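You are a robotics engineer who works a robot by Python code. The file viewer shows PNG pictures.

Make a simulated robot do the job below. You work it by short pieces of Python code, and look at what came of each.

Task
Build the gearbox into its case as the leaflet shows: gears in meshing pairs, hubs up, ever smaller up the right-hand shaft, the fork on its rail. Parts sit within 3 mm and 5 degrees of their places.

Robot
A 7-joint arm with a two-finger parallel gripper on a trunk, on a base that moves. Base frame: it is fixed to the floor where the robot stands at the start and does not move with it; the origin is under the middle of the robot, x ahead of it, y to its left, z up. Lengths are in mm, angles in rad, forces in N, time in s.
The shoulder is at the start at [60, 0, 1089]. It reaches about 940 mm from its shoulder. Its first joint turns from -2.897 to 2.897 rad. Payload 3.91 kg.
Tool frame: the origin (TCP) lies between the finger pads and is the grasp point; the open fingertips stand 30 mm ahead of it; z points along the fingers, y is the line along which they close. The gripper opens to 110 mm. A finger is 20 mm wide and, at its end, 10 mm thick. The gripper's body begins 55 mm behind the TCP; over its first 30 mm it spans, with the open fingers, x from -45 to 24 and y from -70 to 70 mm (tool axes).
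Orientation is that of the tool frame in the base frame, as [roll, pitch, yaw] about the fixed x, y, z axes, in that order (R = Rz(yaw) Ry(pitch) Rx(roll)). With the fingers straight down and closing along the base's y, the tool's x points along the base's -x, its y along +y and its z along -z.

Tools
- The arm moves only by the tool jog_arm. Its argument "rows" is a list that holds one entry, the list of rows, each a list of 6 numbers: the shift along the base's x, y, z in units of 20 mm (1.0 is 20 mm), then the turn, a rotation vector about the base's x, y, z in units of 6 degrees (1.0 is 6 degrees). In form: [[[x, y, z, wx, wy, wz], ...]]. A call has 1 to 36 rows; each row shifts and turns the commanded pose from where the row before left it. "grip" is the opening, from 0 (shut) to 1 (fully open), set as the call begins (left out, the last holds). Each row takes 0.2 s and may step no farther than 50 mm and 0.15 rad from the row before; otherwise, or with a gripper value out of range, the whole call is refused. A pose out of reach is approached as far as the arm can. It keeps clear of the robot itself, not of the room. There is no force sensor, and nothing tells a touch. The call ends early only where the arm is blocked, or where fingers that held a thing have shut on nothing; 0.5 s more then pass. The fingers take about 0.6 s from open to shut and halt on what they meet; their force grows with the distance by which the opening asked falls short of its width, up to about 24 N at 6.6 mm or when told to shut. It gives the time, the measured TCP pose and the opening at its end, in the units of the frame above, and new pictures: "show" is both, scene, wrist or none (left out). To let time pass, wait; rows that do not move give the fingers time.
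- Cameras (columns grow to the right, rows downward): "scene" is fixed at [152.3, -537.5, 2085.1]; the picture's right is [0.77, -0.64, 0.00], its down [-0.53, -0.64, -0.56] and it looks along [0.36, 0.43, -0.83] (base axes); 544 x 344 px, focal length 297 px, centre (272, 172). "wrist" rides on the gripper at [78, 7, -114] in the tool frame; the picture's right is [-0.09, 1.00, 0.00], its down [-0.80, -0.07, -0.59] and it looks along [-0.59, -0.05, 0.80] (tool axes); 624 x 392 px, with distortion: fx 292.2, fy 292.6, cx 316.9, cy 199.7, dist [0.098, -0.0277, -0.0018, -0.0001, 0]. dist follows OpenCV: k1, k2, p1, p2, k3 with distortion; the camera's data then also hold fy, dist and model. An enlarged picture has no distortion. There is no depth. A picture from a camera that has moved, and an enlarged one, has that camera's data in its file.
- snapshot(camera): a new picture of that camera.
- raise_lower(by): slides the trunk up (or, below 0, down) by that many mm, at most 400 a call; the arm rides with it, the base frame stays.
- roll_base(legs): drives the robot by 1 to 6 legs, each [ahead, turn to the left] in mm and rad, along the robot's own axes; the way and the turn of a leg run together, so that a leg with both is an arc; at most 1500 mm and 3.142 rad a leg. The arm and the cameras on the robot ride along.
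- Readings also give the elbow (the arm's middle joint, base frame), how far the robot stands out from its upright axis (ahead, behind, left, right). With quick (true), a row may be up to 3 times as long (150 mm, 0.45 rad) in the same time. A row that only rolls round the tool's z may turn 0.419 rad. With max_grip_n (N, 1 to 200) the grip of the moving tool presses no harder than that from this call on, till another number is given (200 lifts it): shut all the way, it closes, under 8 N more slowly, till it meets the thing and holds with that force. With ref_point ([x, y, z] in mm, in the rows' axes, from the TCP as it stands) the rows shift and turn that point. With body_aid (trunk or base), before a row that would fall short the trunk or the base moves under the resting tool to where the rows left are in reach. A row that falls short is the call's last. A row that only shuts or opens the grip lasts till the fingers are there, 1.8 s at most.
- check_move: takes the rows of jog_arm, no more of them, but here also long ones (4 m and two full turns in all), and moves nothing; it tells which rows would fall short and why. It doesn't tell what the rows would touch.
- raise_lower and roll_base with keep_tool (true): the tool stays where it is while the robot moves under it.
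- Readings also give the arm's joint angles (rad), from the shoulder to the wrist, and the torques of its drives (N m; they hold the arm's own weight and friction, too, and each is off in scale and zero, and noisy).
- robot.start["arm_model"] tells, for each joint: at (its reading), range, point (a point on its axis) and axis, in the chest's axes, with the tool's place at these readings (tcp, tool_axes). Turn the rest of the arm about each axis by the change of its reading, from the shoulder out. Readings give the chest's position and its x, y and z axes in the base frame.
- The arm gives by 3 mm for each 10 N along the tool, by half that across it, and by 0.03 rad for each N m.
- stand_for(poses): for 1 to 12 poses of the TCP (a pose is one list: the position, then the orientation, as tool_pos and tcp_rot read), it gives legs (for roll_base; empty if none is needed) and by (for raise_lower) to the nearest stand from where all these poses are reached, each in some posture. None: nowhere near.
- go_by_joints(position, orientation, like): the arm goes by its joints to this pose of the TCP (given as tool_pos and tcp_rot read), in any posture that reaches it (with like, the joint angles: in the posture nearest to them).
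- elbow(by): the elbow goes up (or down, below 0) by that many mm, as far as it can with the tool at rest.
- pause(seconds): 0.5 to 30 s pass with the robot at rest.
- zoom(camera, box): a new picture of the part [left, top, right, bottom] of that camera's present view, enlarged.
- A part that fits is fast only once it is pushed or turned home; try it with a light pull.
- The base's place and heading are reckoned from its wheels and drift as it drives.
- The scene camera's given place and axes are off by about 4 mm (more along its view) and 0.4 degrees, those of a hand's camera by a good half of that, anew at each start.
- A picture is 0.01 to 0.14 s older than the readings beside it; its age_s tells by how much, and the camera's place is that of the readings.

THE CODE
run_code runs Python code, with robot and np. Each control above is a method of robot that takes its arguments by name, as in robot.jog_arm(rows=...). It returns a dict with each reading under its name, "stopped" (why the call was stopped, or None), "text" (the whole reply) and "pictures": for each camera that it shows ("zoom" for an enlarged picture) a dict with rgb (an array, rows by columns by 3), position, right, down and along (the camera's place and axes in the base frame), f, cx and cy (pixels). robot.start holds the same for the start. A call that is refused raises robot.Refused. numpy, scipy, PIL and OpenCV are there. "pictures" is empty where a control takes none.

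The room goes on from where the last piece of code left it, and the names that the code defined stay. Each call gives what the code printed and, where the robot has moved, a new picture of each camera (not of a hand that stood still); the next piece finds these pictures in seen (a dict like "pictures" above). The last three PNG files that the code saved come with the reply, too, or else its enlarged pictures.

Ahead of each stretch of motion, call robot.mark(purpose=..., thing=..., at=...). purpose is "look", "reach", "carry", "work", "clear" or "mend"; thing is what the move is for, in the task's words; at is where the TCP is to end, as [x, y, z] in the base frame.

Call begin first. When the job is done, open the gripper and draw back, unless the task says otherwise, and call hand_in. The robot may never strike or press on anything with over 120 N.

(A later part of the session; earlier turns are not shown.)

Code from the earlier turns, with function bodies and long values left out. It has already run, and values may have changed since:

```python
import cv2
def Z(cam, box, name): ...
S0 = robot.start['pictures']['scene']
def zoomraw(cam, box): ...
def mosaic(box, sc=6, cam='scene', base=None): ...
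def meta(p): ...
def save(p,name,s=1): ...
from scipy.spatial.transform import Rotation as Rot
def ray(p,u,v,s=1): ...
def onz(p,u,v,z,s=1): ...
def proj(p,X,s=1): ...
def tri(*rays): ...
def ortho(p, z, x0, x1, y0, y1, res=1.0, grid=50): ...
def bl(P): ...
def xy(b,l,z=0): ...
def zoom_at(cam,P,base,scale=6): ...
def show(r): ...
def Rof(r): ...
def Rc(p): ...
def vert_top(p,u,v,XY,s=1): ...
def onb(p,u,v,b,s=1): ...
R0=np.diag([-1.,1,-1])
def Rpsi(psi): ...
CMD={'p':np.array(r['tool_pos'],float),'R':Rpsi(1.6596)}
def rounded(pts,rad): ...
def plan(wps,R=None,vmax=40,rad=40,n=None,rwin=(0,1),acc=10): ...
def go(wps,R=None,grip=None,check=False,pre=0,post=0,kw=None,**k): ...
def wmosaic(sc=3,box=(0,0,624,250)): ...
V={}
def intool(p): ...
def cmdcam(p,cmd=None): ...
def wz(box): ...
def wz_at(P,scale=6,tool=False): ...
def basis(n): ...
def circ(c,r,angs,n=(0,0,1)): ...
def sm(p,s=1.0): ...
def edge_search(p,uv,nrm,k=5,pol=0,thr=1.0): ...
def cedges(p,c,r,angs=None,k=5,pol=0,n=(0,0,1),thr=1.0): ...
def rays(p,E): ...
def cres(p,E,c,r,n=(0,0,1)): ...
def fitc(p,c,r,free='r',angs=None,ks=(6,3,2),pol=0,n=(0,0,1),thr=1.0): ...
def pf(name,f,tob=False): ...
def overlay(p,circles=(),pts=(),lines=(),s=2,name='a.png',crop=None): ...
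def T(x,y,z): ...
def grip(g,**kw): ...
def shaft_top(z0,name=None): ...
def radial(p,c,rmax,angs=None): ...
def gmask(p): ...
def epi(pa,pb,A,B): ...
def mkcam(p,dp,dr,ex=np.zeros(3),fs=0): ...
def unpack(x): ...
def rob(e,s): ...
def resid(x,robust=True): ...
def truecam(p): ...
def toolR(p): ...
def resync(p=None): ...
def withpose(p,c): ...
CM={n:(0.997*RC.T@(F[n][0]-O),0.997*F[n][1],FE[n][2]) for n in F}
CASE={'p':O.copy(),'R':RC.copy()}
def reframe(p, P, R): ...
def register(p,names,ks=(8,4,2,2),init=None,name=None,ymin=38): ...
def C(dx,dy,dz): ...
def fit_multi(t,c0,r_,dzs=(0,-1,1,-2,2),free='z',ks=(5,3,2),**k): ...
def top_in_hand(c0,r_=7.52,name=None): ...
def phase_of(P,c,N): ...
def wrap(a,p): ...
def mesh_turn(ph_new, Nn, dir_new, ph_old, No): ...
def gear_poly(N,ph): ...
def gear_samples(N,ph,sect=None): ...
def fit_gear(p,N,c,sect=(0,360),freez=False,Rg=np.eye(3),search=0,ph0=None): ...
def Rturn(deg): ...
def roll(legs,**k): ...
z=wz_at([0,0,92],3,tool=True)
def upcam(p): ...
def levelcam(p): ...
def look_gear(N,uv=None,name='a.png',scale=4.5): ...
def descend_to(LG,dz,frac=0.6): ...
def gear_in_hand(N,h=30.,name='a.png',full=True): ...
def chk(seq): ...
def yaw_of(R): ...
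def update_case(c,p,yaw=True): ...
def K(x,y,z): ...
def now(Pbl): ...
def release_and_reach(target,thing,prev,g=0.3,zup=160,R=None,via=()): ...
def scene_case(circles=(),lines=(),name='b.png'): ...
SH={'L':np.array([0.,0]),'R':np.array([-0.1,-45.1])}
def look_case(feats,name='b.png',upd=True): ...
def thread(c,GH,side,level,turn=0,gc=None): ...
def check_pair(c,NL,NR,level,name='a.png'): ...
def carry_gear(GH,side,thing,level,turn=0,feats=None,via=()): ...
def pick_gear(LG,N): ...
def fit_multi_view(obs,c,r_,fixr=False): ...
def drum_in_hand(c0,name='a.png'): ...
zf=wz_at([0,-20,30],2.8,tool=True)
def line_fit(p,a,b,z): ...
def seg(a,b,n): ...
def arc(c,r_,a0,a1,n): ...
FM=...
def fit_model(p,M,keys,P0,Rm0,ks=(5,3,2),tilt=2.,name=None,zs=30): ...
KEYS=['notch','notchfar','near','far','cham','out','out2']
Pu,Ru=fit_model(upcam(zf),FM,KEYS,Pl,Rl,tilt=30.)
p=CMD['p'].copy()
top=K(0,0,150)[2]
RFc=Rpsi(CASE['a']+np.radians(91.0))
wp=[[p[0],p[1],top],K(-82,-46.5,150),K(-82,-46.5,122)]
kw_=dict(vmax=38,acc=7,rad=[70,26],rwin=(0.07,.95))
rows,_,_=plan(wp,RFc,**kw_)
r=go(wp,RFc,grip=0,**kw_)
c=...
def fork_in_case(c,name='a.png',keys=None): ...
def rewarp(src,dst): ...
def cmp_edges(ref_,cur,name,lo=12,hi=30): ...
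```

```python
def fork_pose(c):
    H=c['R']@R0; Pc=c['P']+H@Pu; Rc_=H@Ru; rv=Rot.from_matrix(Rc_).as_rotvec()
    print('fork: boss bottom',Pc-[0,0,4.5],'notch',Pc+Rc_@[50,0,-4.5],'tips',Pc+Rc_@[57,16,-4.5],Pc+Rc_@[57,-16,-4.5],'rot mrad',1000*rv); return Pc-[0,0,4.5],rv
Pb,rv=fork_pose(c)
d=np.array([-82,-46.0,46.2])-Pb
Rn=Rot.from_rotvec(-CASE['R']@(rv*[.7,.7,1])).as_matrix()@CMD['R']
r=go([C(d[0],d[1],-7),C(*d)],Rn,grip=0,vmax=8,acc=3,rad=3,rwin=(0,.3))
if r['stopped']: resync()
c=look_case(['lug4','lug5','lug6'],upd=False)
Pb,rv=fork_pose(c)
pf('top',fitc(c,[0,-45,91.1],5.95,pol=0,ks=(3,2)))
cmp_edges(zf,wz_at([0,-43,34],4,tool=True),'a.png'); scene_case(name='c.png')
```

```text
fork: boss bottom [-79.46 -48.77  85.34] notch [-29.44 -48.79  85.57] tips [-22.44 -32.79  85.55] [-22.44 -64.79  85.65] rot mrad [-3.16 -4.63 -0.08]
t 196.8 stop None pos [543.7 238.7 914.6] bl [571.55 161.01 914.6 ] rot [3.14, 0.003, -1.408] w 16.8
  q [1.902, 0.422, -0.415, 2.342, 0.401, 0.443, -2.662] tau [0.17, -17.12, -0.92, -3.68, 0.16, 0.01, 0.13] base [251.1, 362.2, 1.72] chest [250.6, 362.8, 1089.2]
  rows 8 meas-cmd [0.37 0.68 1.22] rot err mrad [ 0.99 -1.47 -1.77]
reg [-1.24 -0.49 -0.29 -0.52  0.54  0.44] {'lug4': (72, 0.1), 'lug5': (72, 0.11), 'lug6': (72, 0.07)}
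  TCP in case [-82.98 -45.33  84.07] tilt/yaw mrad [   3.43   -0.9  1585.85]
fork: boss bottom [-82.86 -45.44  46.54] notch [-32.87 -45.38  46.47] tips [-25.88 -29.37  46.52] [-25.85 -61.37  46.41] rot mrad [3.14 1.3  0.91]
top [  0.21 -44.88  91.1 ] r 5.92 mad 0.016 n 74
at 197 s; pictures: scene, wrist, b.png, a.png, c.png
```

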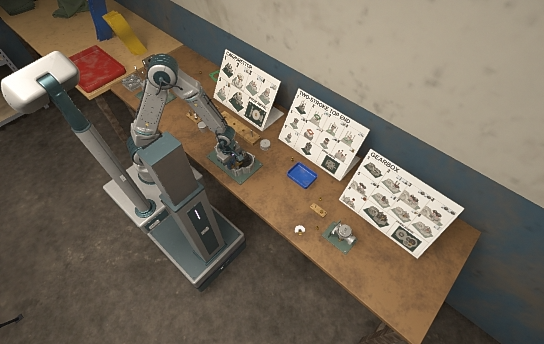

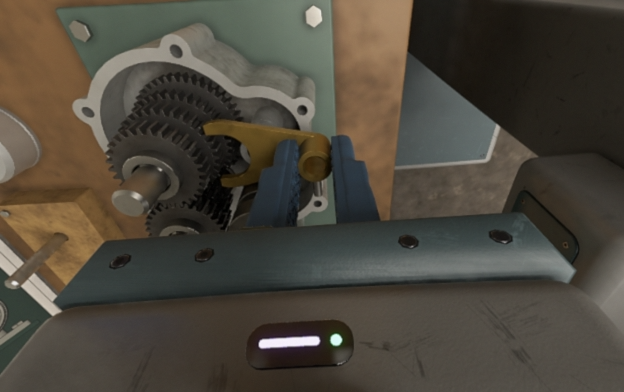

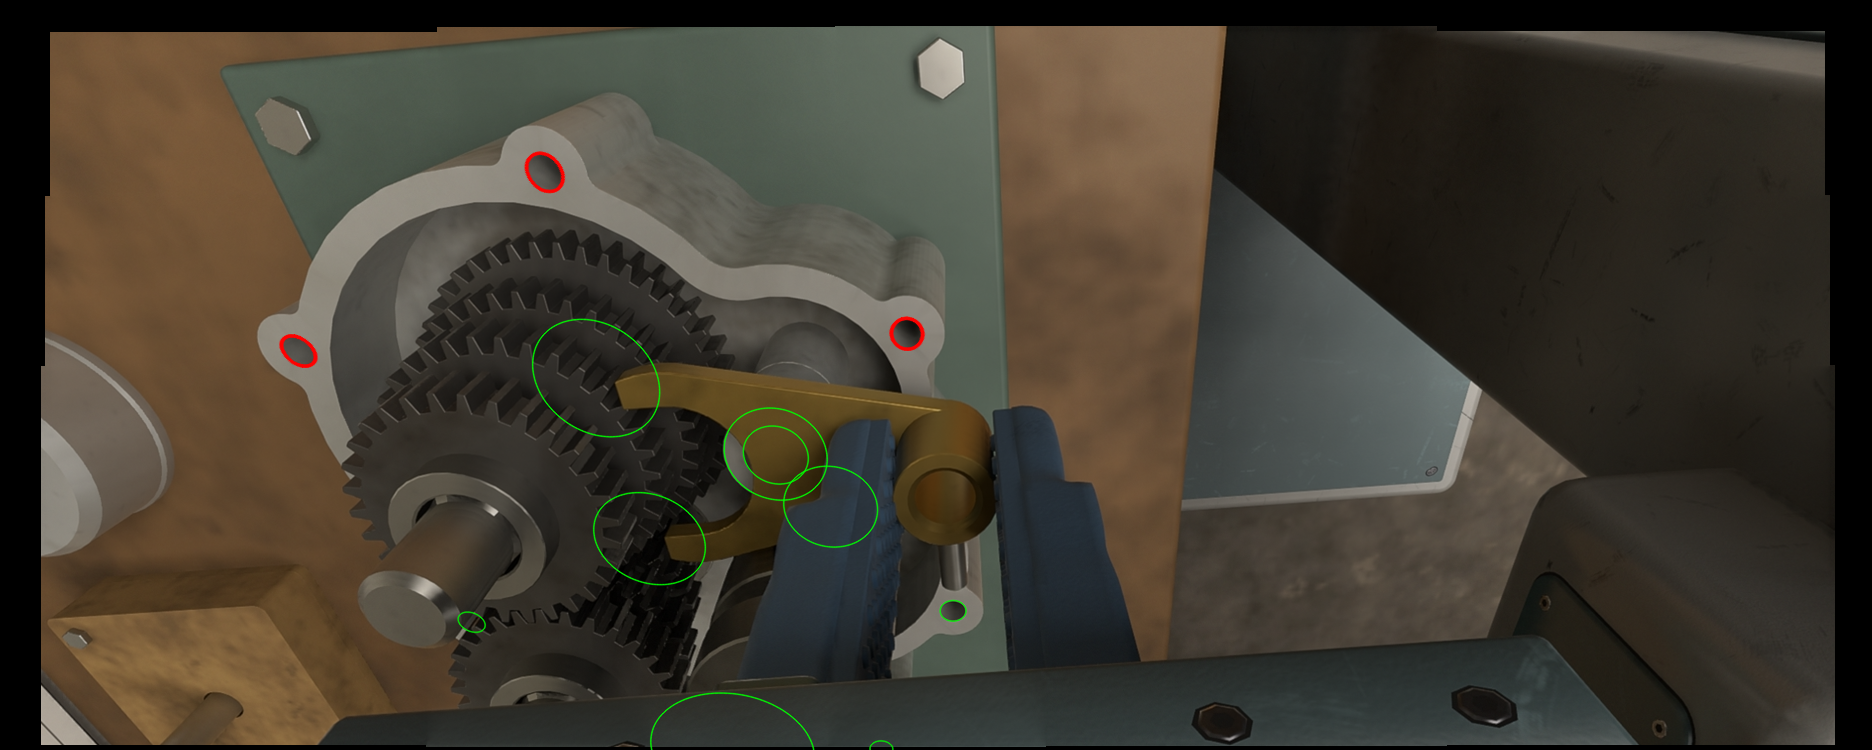

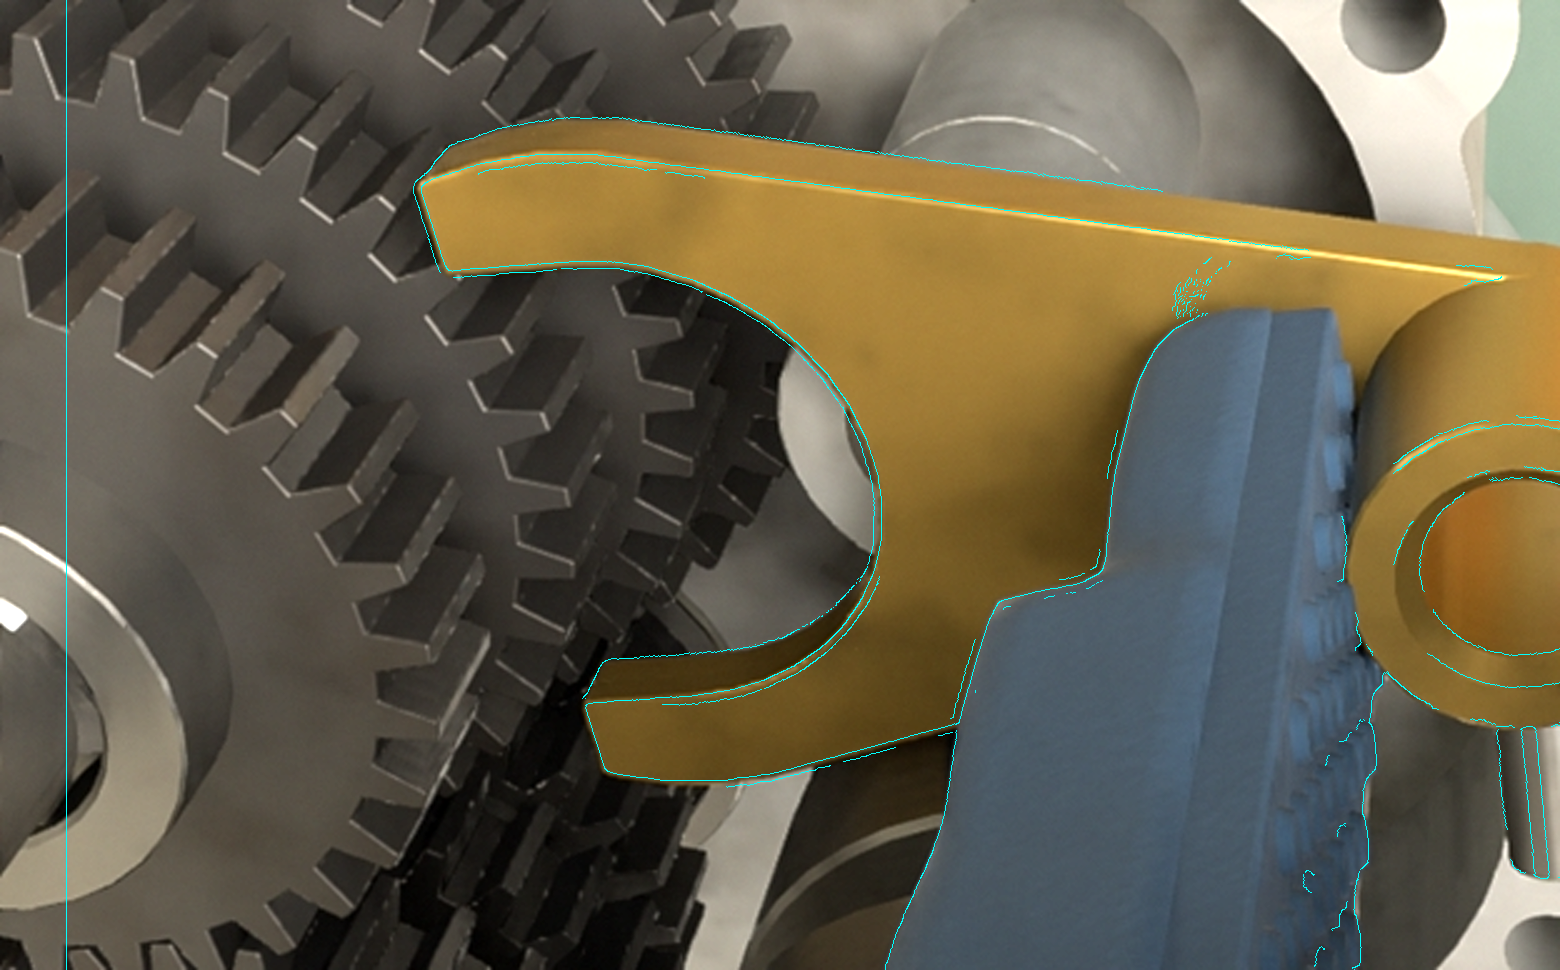

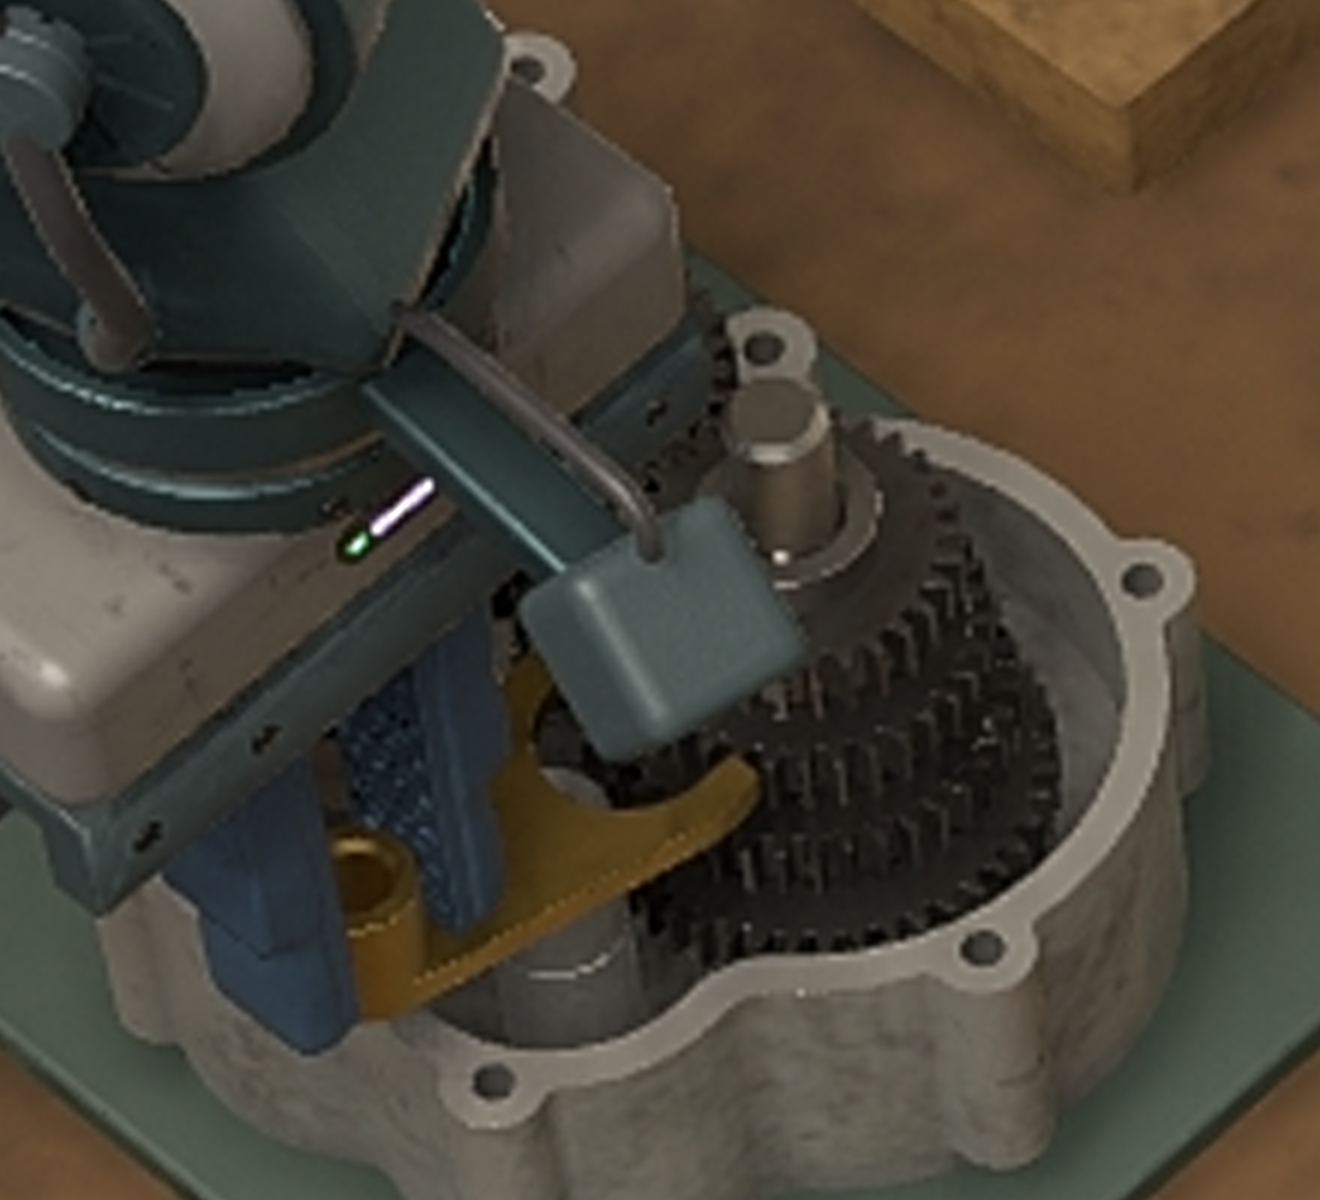

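```python
import inspect
c=look_case(['lug4','lug5','lug6'],upd=False); print(fork_pose(c))
print(CMD)
```

```text
reg [-1.23 -0.49 -0.28 -0.53  0.57  0.44] {'lug4': (72, 0.1), 'lug5': (72, 0.11), 'lug6': (72, 0.07)}
  TCP in case [-82.98 -45.33  84.08] tilt/yaw mrad [   3.44   -0.86 1585.86]
fork: boss bottom [-82.86 -45.44  46.54] notch [-32.86 -45.38  46.47] tips [-25.88 -29.37  46.52] [-25.85 -61.37  46.41] rot mrad [3.13 1.33 0.92]
(array([-82.86, -45.44,  46.54]), array([0., 0., 0.]))
{'p': array([543.33, 238.02, 913.38]), 'R': array([[ 0.16, -0.99, -0.  ],
       [-0.99, -0.16,  0.  ],
       [-0.  ,  0.  , -1.  ]])}
at 197 s; pictures: b.png
```

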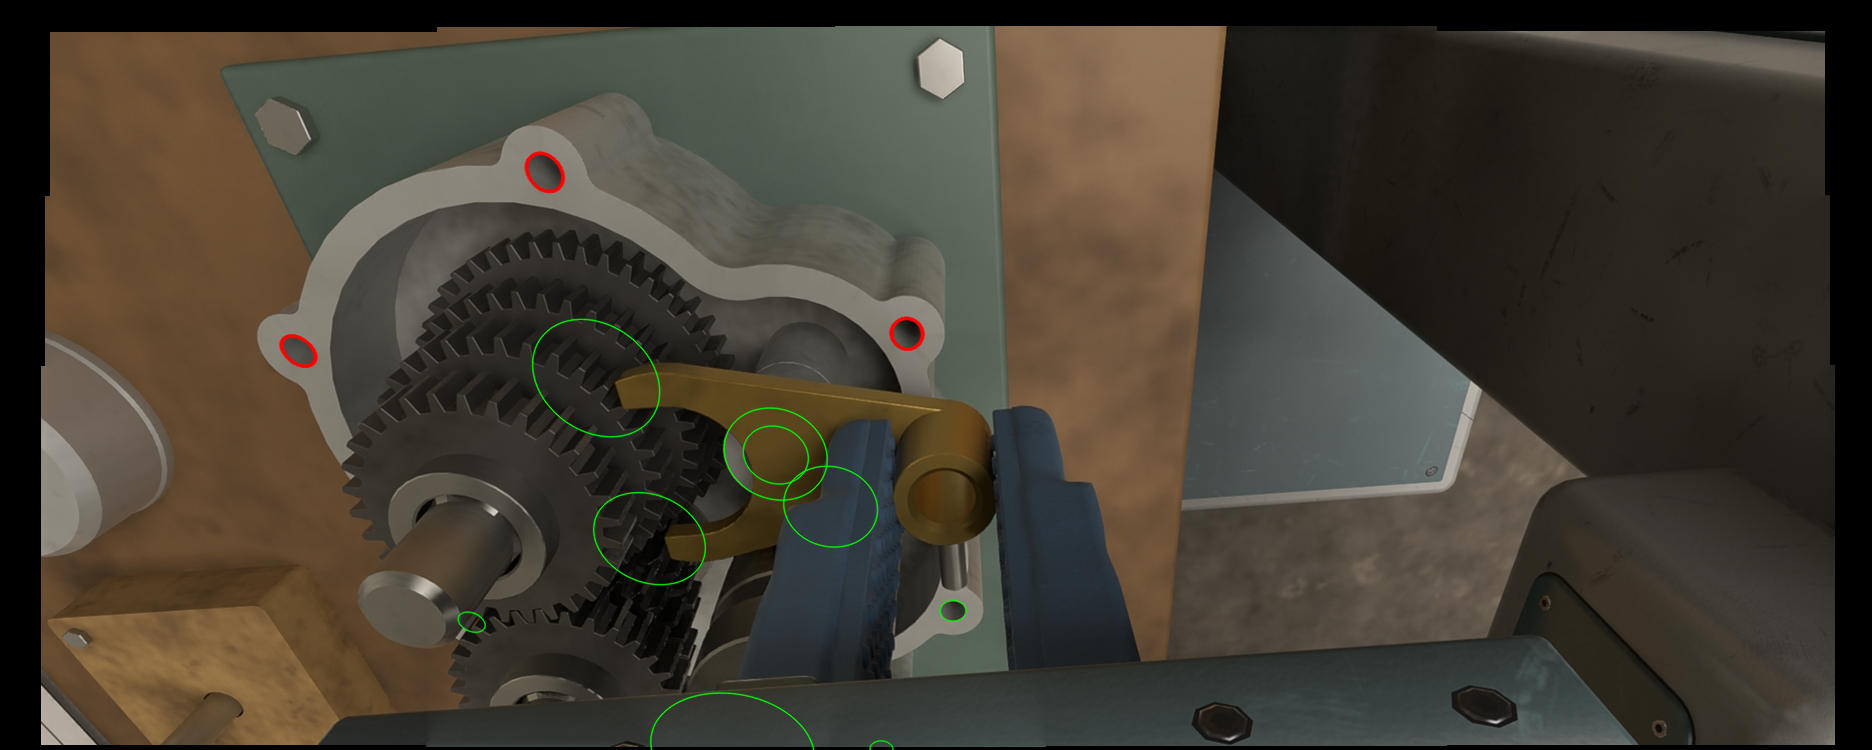

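```python
tgt=C(32.8,.4,-.45)
robot.mark(purpose='carry',thing='fork',at=[float(v) for v in tgt])
r=go([C(3,.4,-.45),tgt],grip=0,vmax=5,acc=2)
if r['stopped']: resync()
c=look_case(['lug4','lug5','lug6'],upd=False); fork_pose(c)
cmp_edges(zf,wz_at([0,-43,34],4,tool=True),'a.png')
```

```text
t 198.9 stop None pos [576.3 244.6 913.7] bl [604.65 162.33 913.7 ] rot [3.138, 0.003, -1.408] w 16.8
  q [1.854, 0.464, -0.414, 2.26, 0.394, 0.49, -2.59] tau [-0.71, -17.94, -1.05, -4.96, 0.18, -0.04, 0.1] base [251.1, 362.2, 1.72] chest [250.5, 362.8, 1089.1]
  rows 9 meas-cmd [0.58 1.38 0.77] rot err mrad [ 0.66  0.5  -1.76]
reg [-1.18  0.79 -0.14 -0.09 -0.47 -0.54] {'lug4': (72, 0.12), 'lug5': (72, 0.08), 'lug6': (72, 0.03)}
  TCP in case [-49.9  -44.97  84.12] tilt/yaw mrad [   5.86   -0.7  1585.67]
fork: boss bottom [-49.83 -45.02  46.59] notch [  0.16 -44.97  46.44] tips [  7.15 -28.97  46.49] [  7.17 -60.96  46.35] rot mrad [4.55 2.98 0.73]
at 199 s; pictures: scene, wrist, b.png, a.png
```

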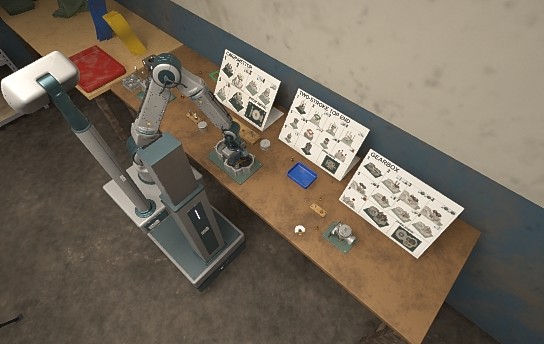

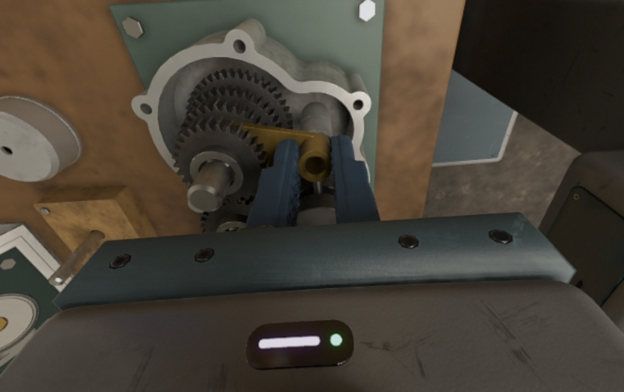

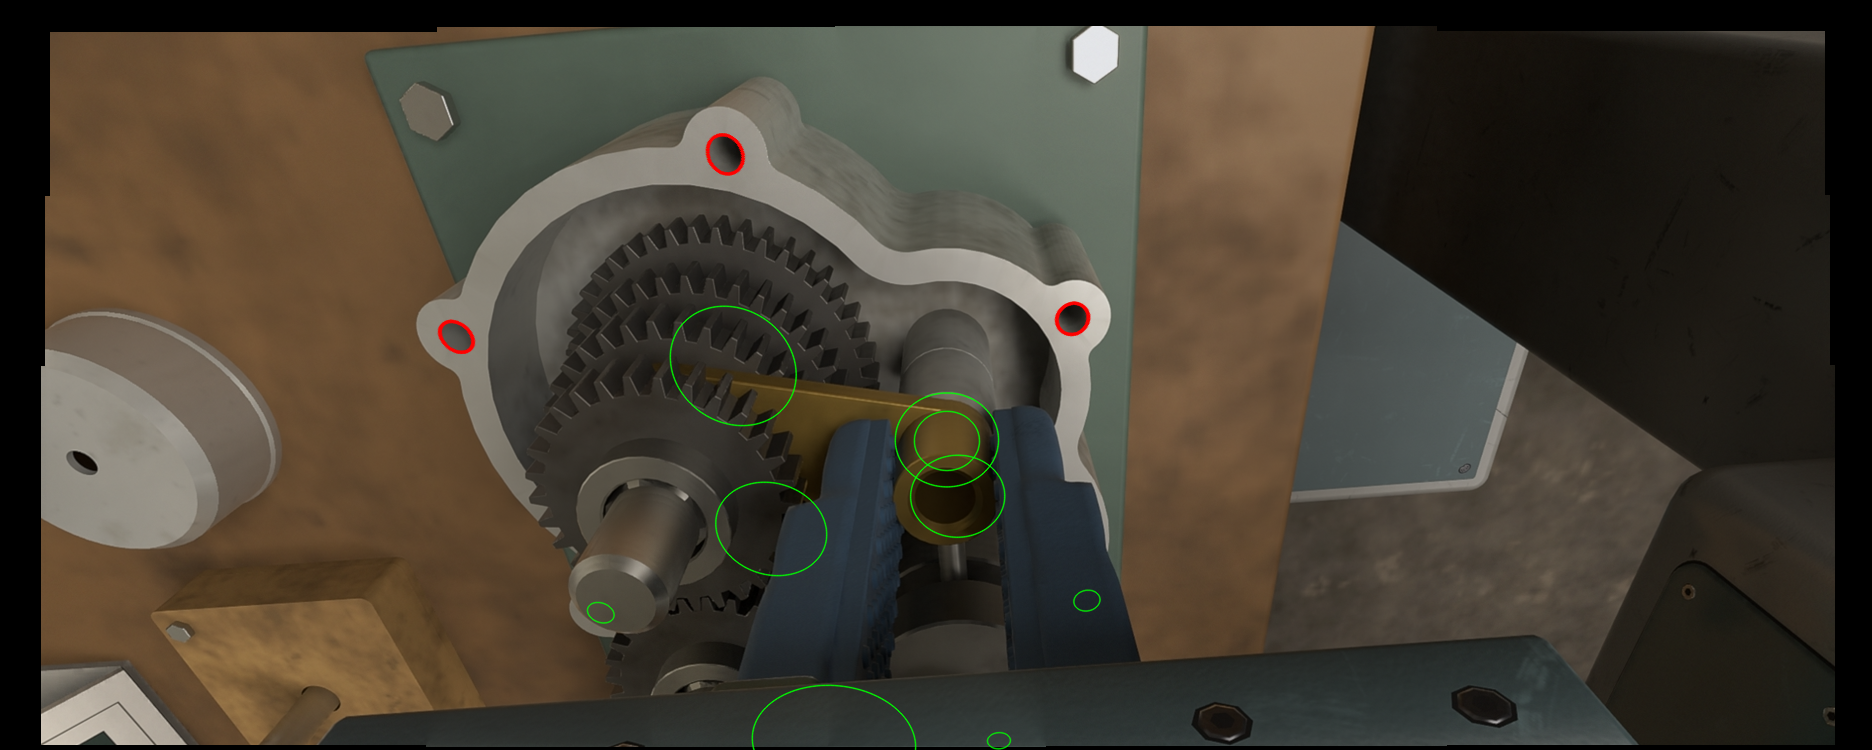

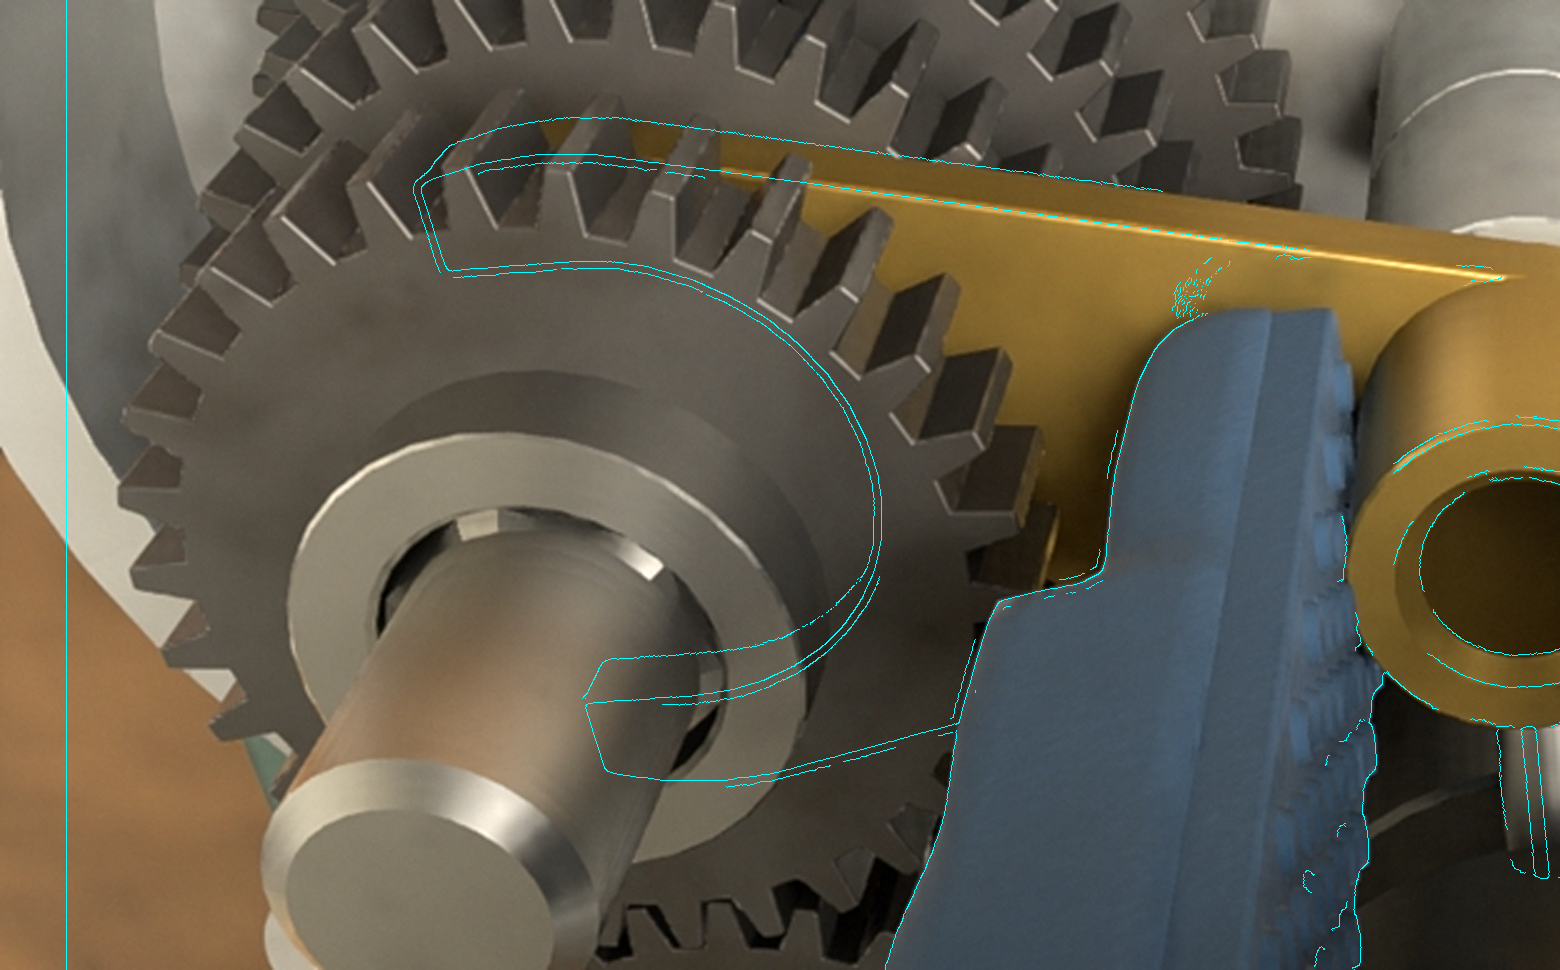

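```python
Pr=now([810.7,258.8,873]); print(Pr, bl(Pr), bl(K(0,0,0)))
z=zoom_at('scene',Pr,120); save(z,'a.png',2)
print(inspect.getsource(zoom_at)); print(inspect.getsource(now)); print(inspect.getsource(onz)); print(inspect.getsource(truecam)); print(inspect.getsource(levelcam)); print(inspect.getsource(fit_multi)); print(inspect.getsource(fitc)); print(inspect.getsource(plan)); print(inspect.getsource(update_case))
```

```text
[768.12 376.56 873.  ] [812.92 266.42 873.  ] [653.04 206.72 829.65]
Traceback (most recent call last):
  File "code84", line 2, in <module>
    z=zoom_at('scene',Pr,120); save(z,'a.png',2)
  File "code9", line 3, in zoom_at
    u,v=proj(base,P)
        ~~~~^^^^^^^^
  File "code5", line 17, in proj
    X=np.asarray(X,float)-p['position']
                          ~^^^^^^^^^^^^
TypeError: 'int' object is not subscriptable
at 199 s; pictures: none, as the robot has not moved
```

```python
z=zoom_at('scene',Pr,S0); save(z,'a.png',2)
```

```text
at 199 s; pictures: a.png
```

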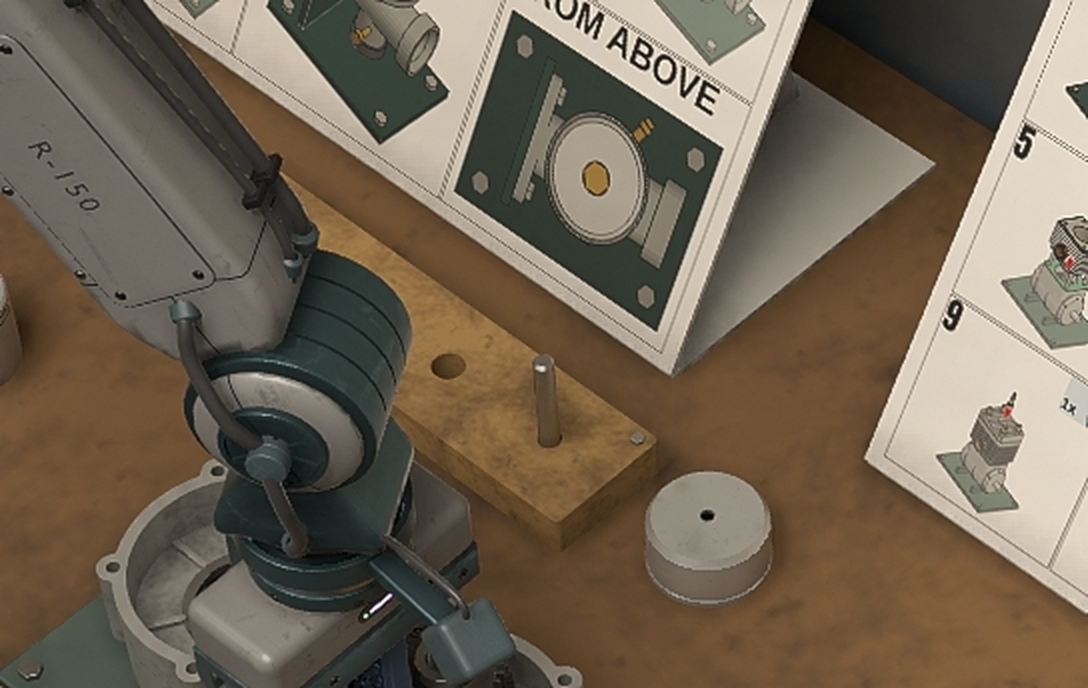

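```python
F=onz(z,673,376,797.5,2); print('leaflet foot',bl(F), bl(onz(z,300,108,797.5,2)))
print('rail top',bl(onz(z,543.5,362,873,2)),'rail foot',bl(onz(z,550,441,818.5,2)))
o,d=ray(z,810,0,2); lb=bl(F)[1]
ts=np.linspace(1000,2000,10001); B=np.array([bl(o+d*t) for t in ts]); i=np.argmin(np.abs(B[:,1]-lb)); print('edge',B[i])
print('bowl',bl(onz(z,707,515,830,2)))
print(robot.start['arm_model'])
```

```text
leaflet foot [885.83 257.6  797.5 ] [889.63 521.52 797.5 ]
rail top [805.02 259.18 873.  ] rail foot [804.92 259.2  818.5 ]
edge [982.55 257.61 969.65]
bowl [814.88 168.24 830.  ]
{'at': [0.3262, 0.18012, -0.02426, 1.95529, 0.00524, 1.00618, -0.35308], 'range': [[-2.86234, 2.86234], [-1.46608, 2.05949], [-2.56563, 2.56563], [0.03491, 2.56563], [-2.86234, 2.86234], [-2.00713, 2.00713], [-3.00197, 3.00197]], 'point': [[60.0, 0.0, -159.9], [60.0, 0.0, 0.1], [79.3, -6.6, 112.2], [159.4, -34.7, 367.1], [267.2, -74.2, 339.2], [455.9, -143.7, 211.8], [455.9, -143.6, 141.8]], 'axis': [[0.0, 0.0, -1.0], [0.3205, 0.9473, 0.0], [0.1697, -0.0575, 0.9838], [0.343, 0.9393, -0.0043], [0.7928, -0.292, -0.5351], [0.3457, 0.9384, 0.0001], [0.0001, 0.0001, -1.0]], 'slides': [False, False, False, False, False, False, False], 'tcp': [455.9, -143.6, 6.8], 'tool_axes': [[-1.0, 0.0, -0.0001], [0.0, 1.0, 0.0001], [0.0001, 0.0001, -1.0]]}
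at 199 s; pictures: none, as the robot has not moved
```

```python
tgt=C(-0.25,0,-0.8)
robot.mark(purpose='carry',thing='fork',at=[float(v) for v in tgt])
r=go([tgt],grip=0,vmax=3,acc=3)
c=look_case(['lug4','lug5','lug6'],upd=False,name=None); fork_pose(c)
robot.mark(purpose='clear',thing='fork',at=[float(v) for v in tgt])
grip(0.215)
c=look_case(['lug4','lug5','lug6'],upd=True)
zz=withpose(wz_at([0,0,22],6,tool=True),c)
for r_,z_ in [(6.4,66.7),(8.6,66.7),(5.2,65.5)]:
    f=fitc(zz,[-50,-45,z_+.5],r_,free='r'); pf('boss',f)
overlay(zz,[(f['c'],f['r'])],[f['E']],name='a.png')
```

```text
t 199.1 stop None pos [576.4 244.5 913.7] bl [604.73 162.22 913.7 ] rot [3.138, 0.003, -1.408] w 16.8
  q [1.854, 0.464, -0.414, 2.26, 0.396, 0.489, -2.592] tau [0.09, -16.23, -0.65, -3.76, 0.23, -0.28, 0.1] base [251.1, 362.2, 1.72] chest [250.4, 362.8, 1089.2]
  rows 1 meas-cmd [0.93 1.32 1.57] rot err mrad [ 0.66  0.5  -1.76]
reg [-1.    0.72 -0.17 -0.07 -0.11 -0.63] {'lug4': (72, 0.09), 'lug5': (72, 0.07), 'lug6': (72, 0.06)}
  TCP in case [-49.77 -45.14  84.08] tilt/yaw mrad [   5.39   -0.9  1585.48]
fork: boss bottom [-49.69 -45.2   46.54] notch [  0.3  -45.16  46.42] tips [  7.3  -29.15  46.47] [  7.31 -61.15  46.33] rot mrad [4.38 2.55 0.54]
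t 199.8 stop None pos [576.2 242.9 914.2] bl [604.31 160.66 914.2 ] rot [3.139, 0.004, -1.404] w 24.0
  q [1.859, 0.466, -0.41, 2.26, 0.396, 0.485, -2.597] tau [0.1, -18.67, -0.98, -3.79, 0.17, -0.02, 0.09] base [251.1, 362.2, 1.72] chest [250.5, 362.8, 1089.1]
  meas-cmd [ 0.73 -0.28  2.07] rot err mrad [ 1.81 -0.32  2.24]
reg [-1.43  1.09  0.4  -0.29  0.51  0.29] {'lug4': (72, 0.11), 'lug5': (72, 0.05), 'lug6': (72, 0.05)}
  TCP in case [-50.43 -45.9   83.12] tilt/yaw mrad [   4.22   -1.3  1589.1 ]
case now [653.69 207.34 829.01] 0.14703000341235567
boss [-49.98 -45.23  67.2 ] r 6.70 mad 0.049 n 24
boss [-49.96 -45.24  67.2 ] r 8.58 mad 0.057 n 27
boss [-51.69 -45.21  66.  ] r 5.56 mad 0.066 n 50
at 200 s; pictures: scene, wrist, b.png, a.png
```

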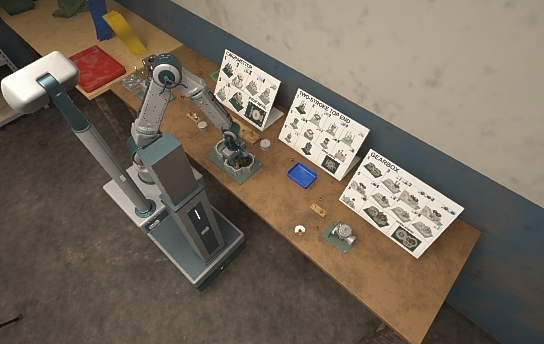

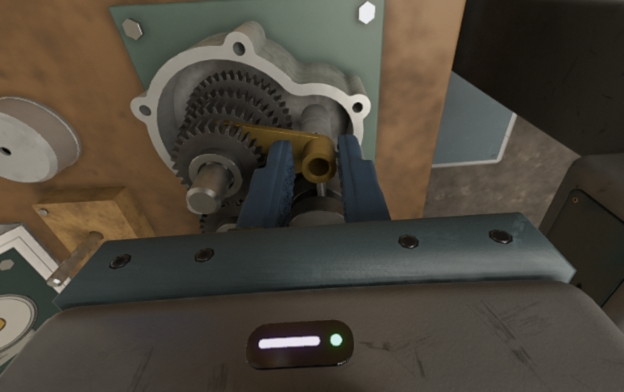

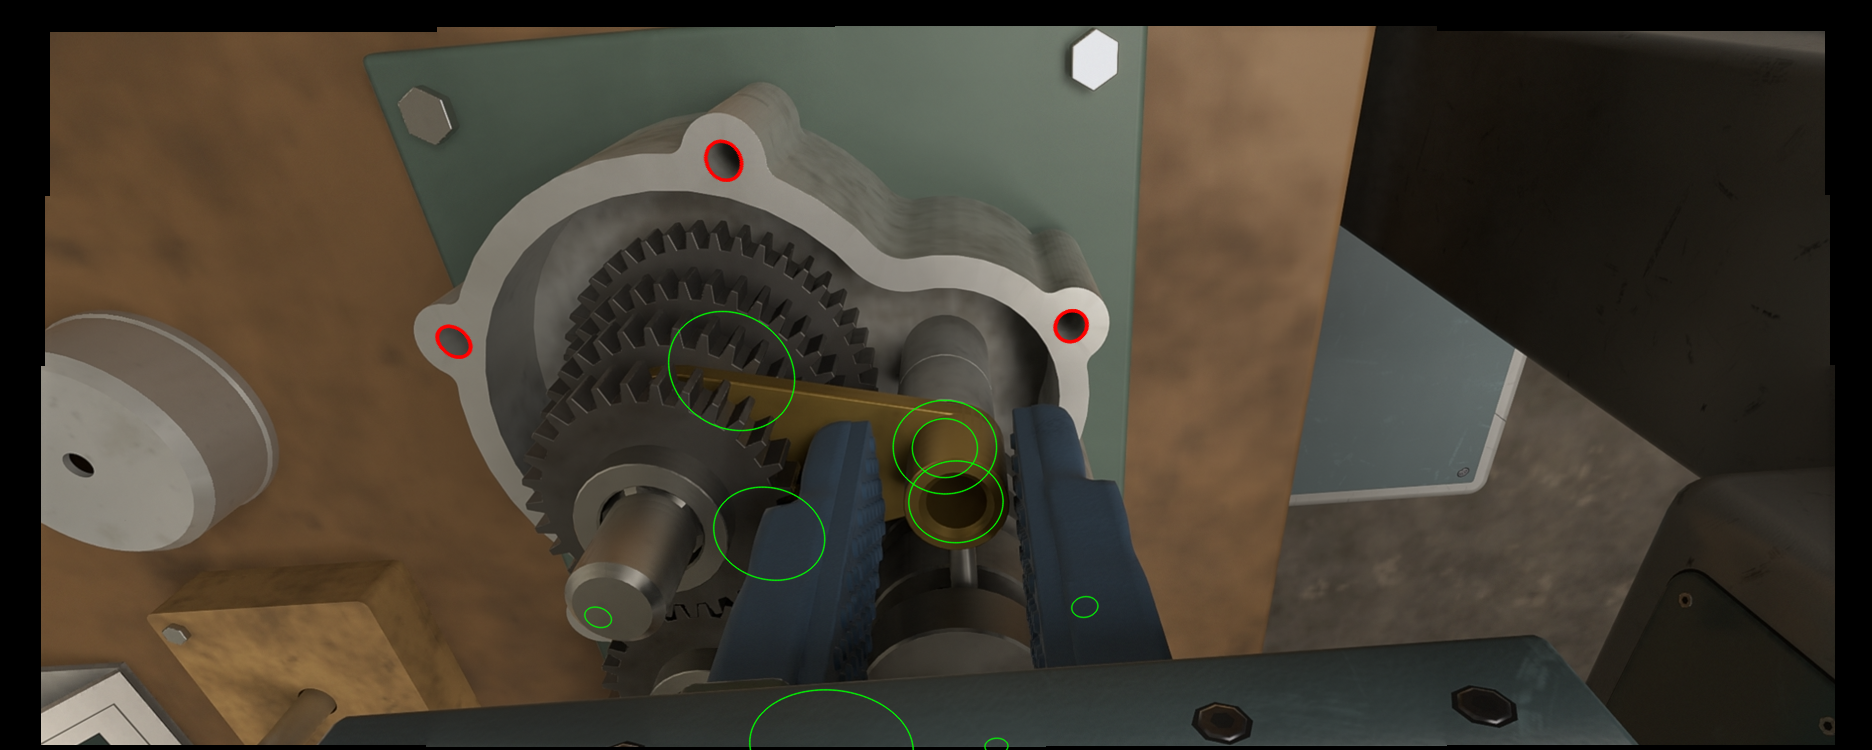

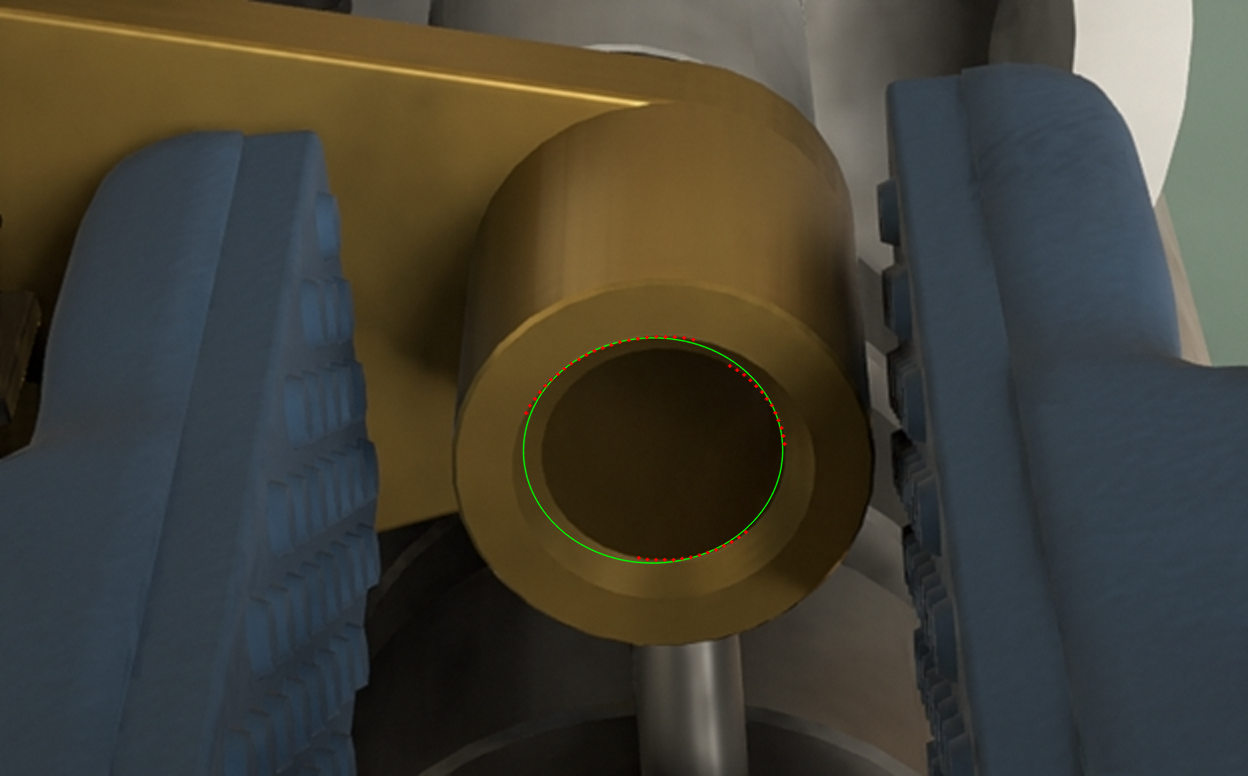

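```python
def boss_fit(zz,uv,name='a.png',ztop=67.2):
    c0=onz(zz,uv[0],uv[1],ztop,2)
    g=dict(zz); g['rgb']=np.clip(zz['rgb'].astype(float)*2.2,0,255).astype(np.uint8)
    f1=fitc(g,c0,6.4,free='r',ks=(4,3,2),thr=0.3); pf('chamfer',f1)
    f2=fitc(g,f1['c']-[0,0,1.2],5.2,free='r',ks=(3,2,2),thr=0.3); pf('bore',f2)
    f3=fitc(g,f1['c'],8.7,free='r',ks=(4,3,2),thr=0.3); pf('outer',f3)
    overlay(g,[(f['c'],f['r']) for f in (f1,f2,f3)],[f['E'] for f in (f1,f2,f3)],name=name)
    return f1,f2,f3
fs=boss_fit(zz,(664.5,465))
cmp_edges(zf,wz_at([0,-20,30],4,tool=True),'b.png')
```

```text
chamfer [-52.12 -44.98  67.2 ] r 6.46 mad 0.016 n 90
bore [-52.13 -44.99  66.  ] r 5.23 mad 0.011 n 90
outer [-52.15 -44.94  67.2 ] r 8.89 mad 0.040 n 81
at 200 s; pictures: a.png, b.png
```

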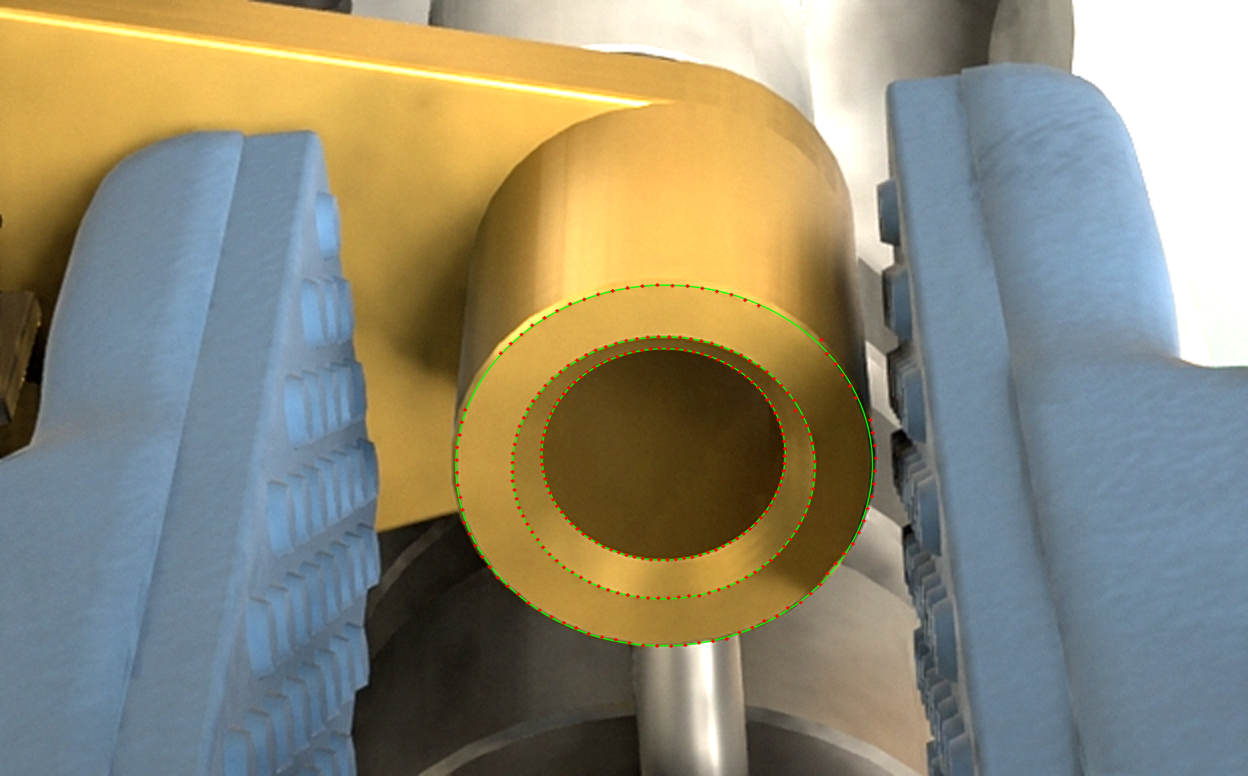

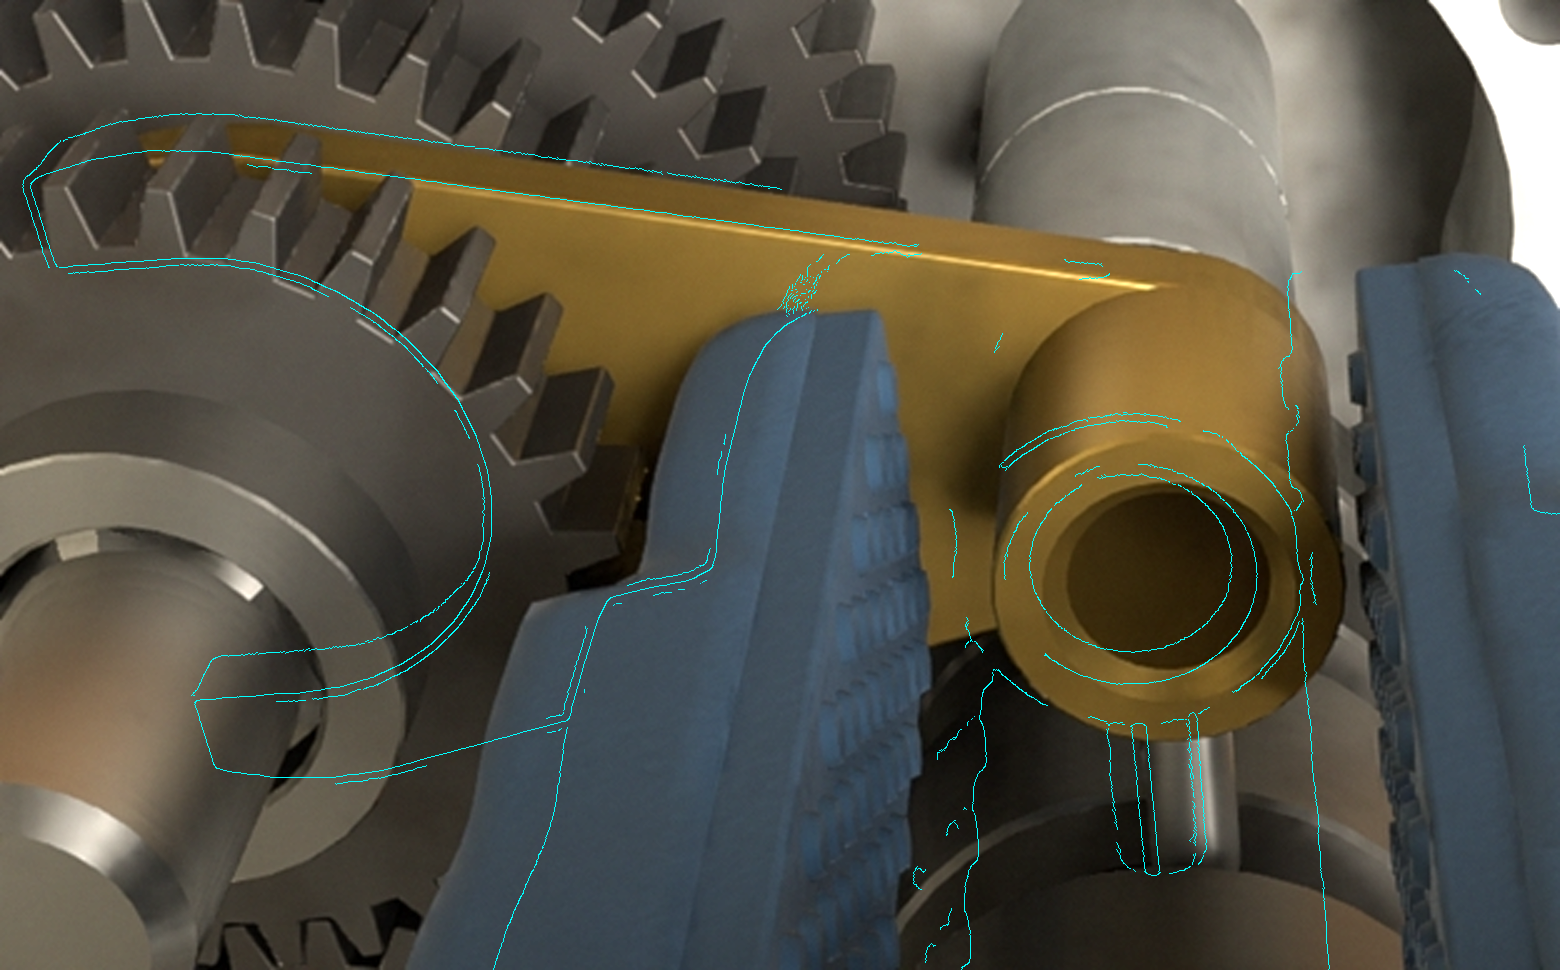

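```python
Pr=now([810.7,258.8,873]); p=CMD['p'].copy()
robot.mark(purpose='reach',thing='rail',at=[float(Pr[0]),float(Pr[1]),884.0])
wps=[[p[0],p[1],K(0,0,156)[2]],[Pr[0],Pr[1],K(0,0,140)[2]],[Pr[0],Pr[1],915]]
rows,_,_=plan(wps,None,vmax=40,acc=8,rad=[26,50])
Q=CMD['p']+np.cumsum(rows[:,:3],0)*20; print(np.round([CASE['R'].T@(q-CASE['p']) for q in Q],1))
go(wps,vmax=40,acc=8,rad=[26,50],check=True)
```

```text
[[-50.4 -45.9  86.8]
 [-50.4 -45.9  98. ]
 [-50.4 -45.9 116.6]
 [-48.6 -45.  142.4]
 [-23.  -32.3 153.9]
 [ 10.2 -15.9 151.4]
 [ 43.5   0.6 148.9]
 [ 76.7  17.  146.3]
 [110.   33.5 143.8]
 [139.   47.9 136.8]
 [155.1  55.9 118.6]
 [159.7  58.1 100.8]
 [160.3  58.4  89.7]
 [160.3  58.4  86. ]]
14 every row is in reach
at 200 s; pictures: scene, wrist
```

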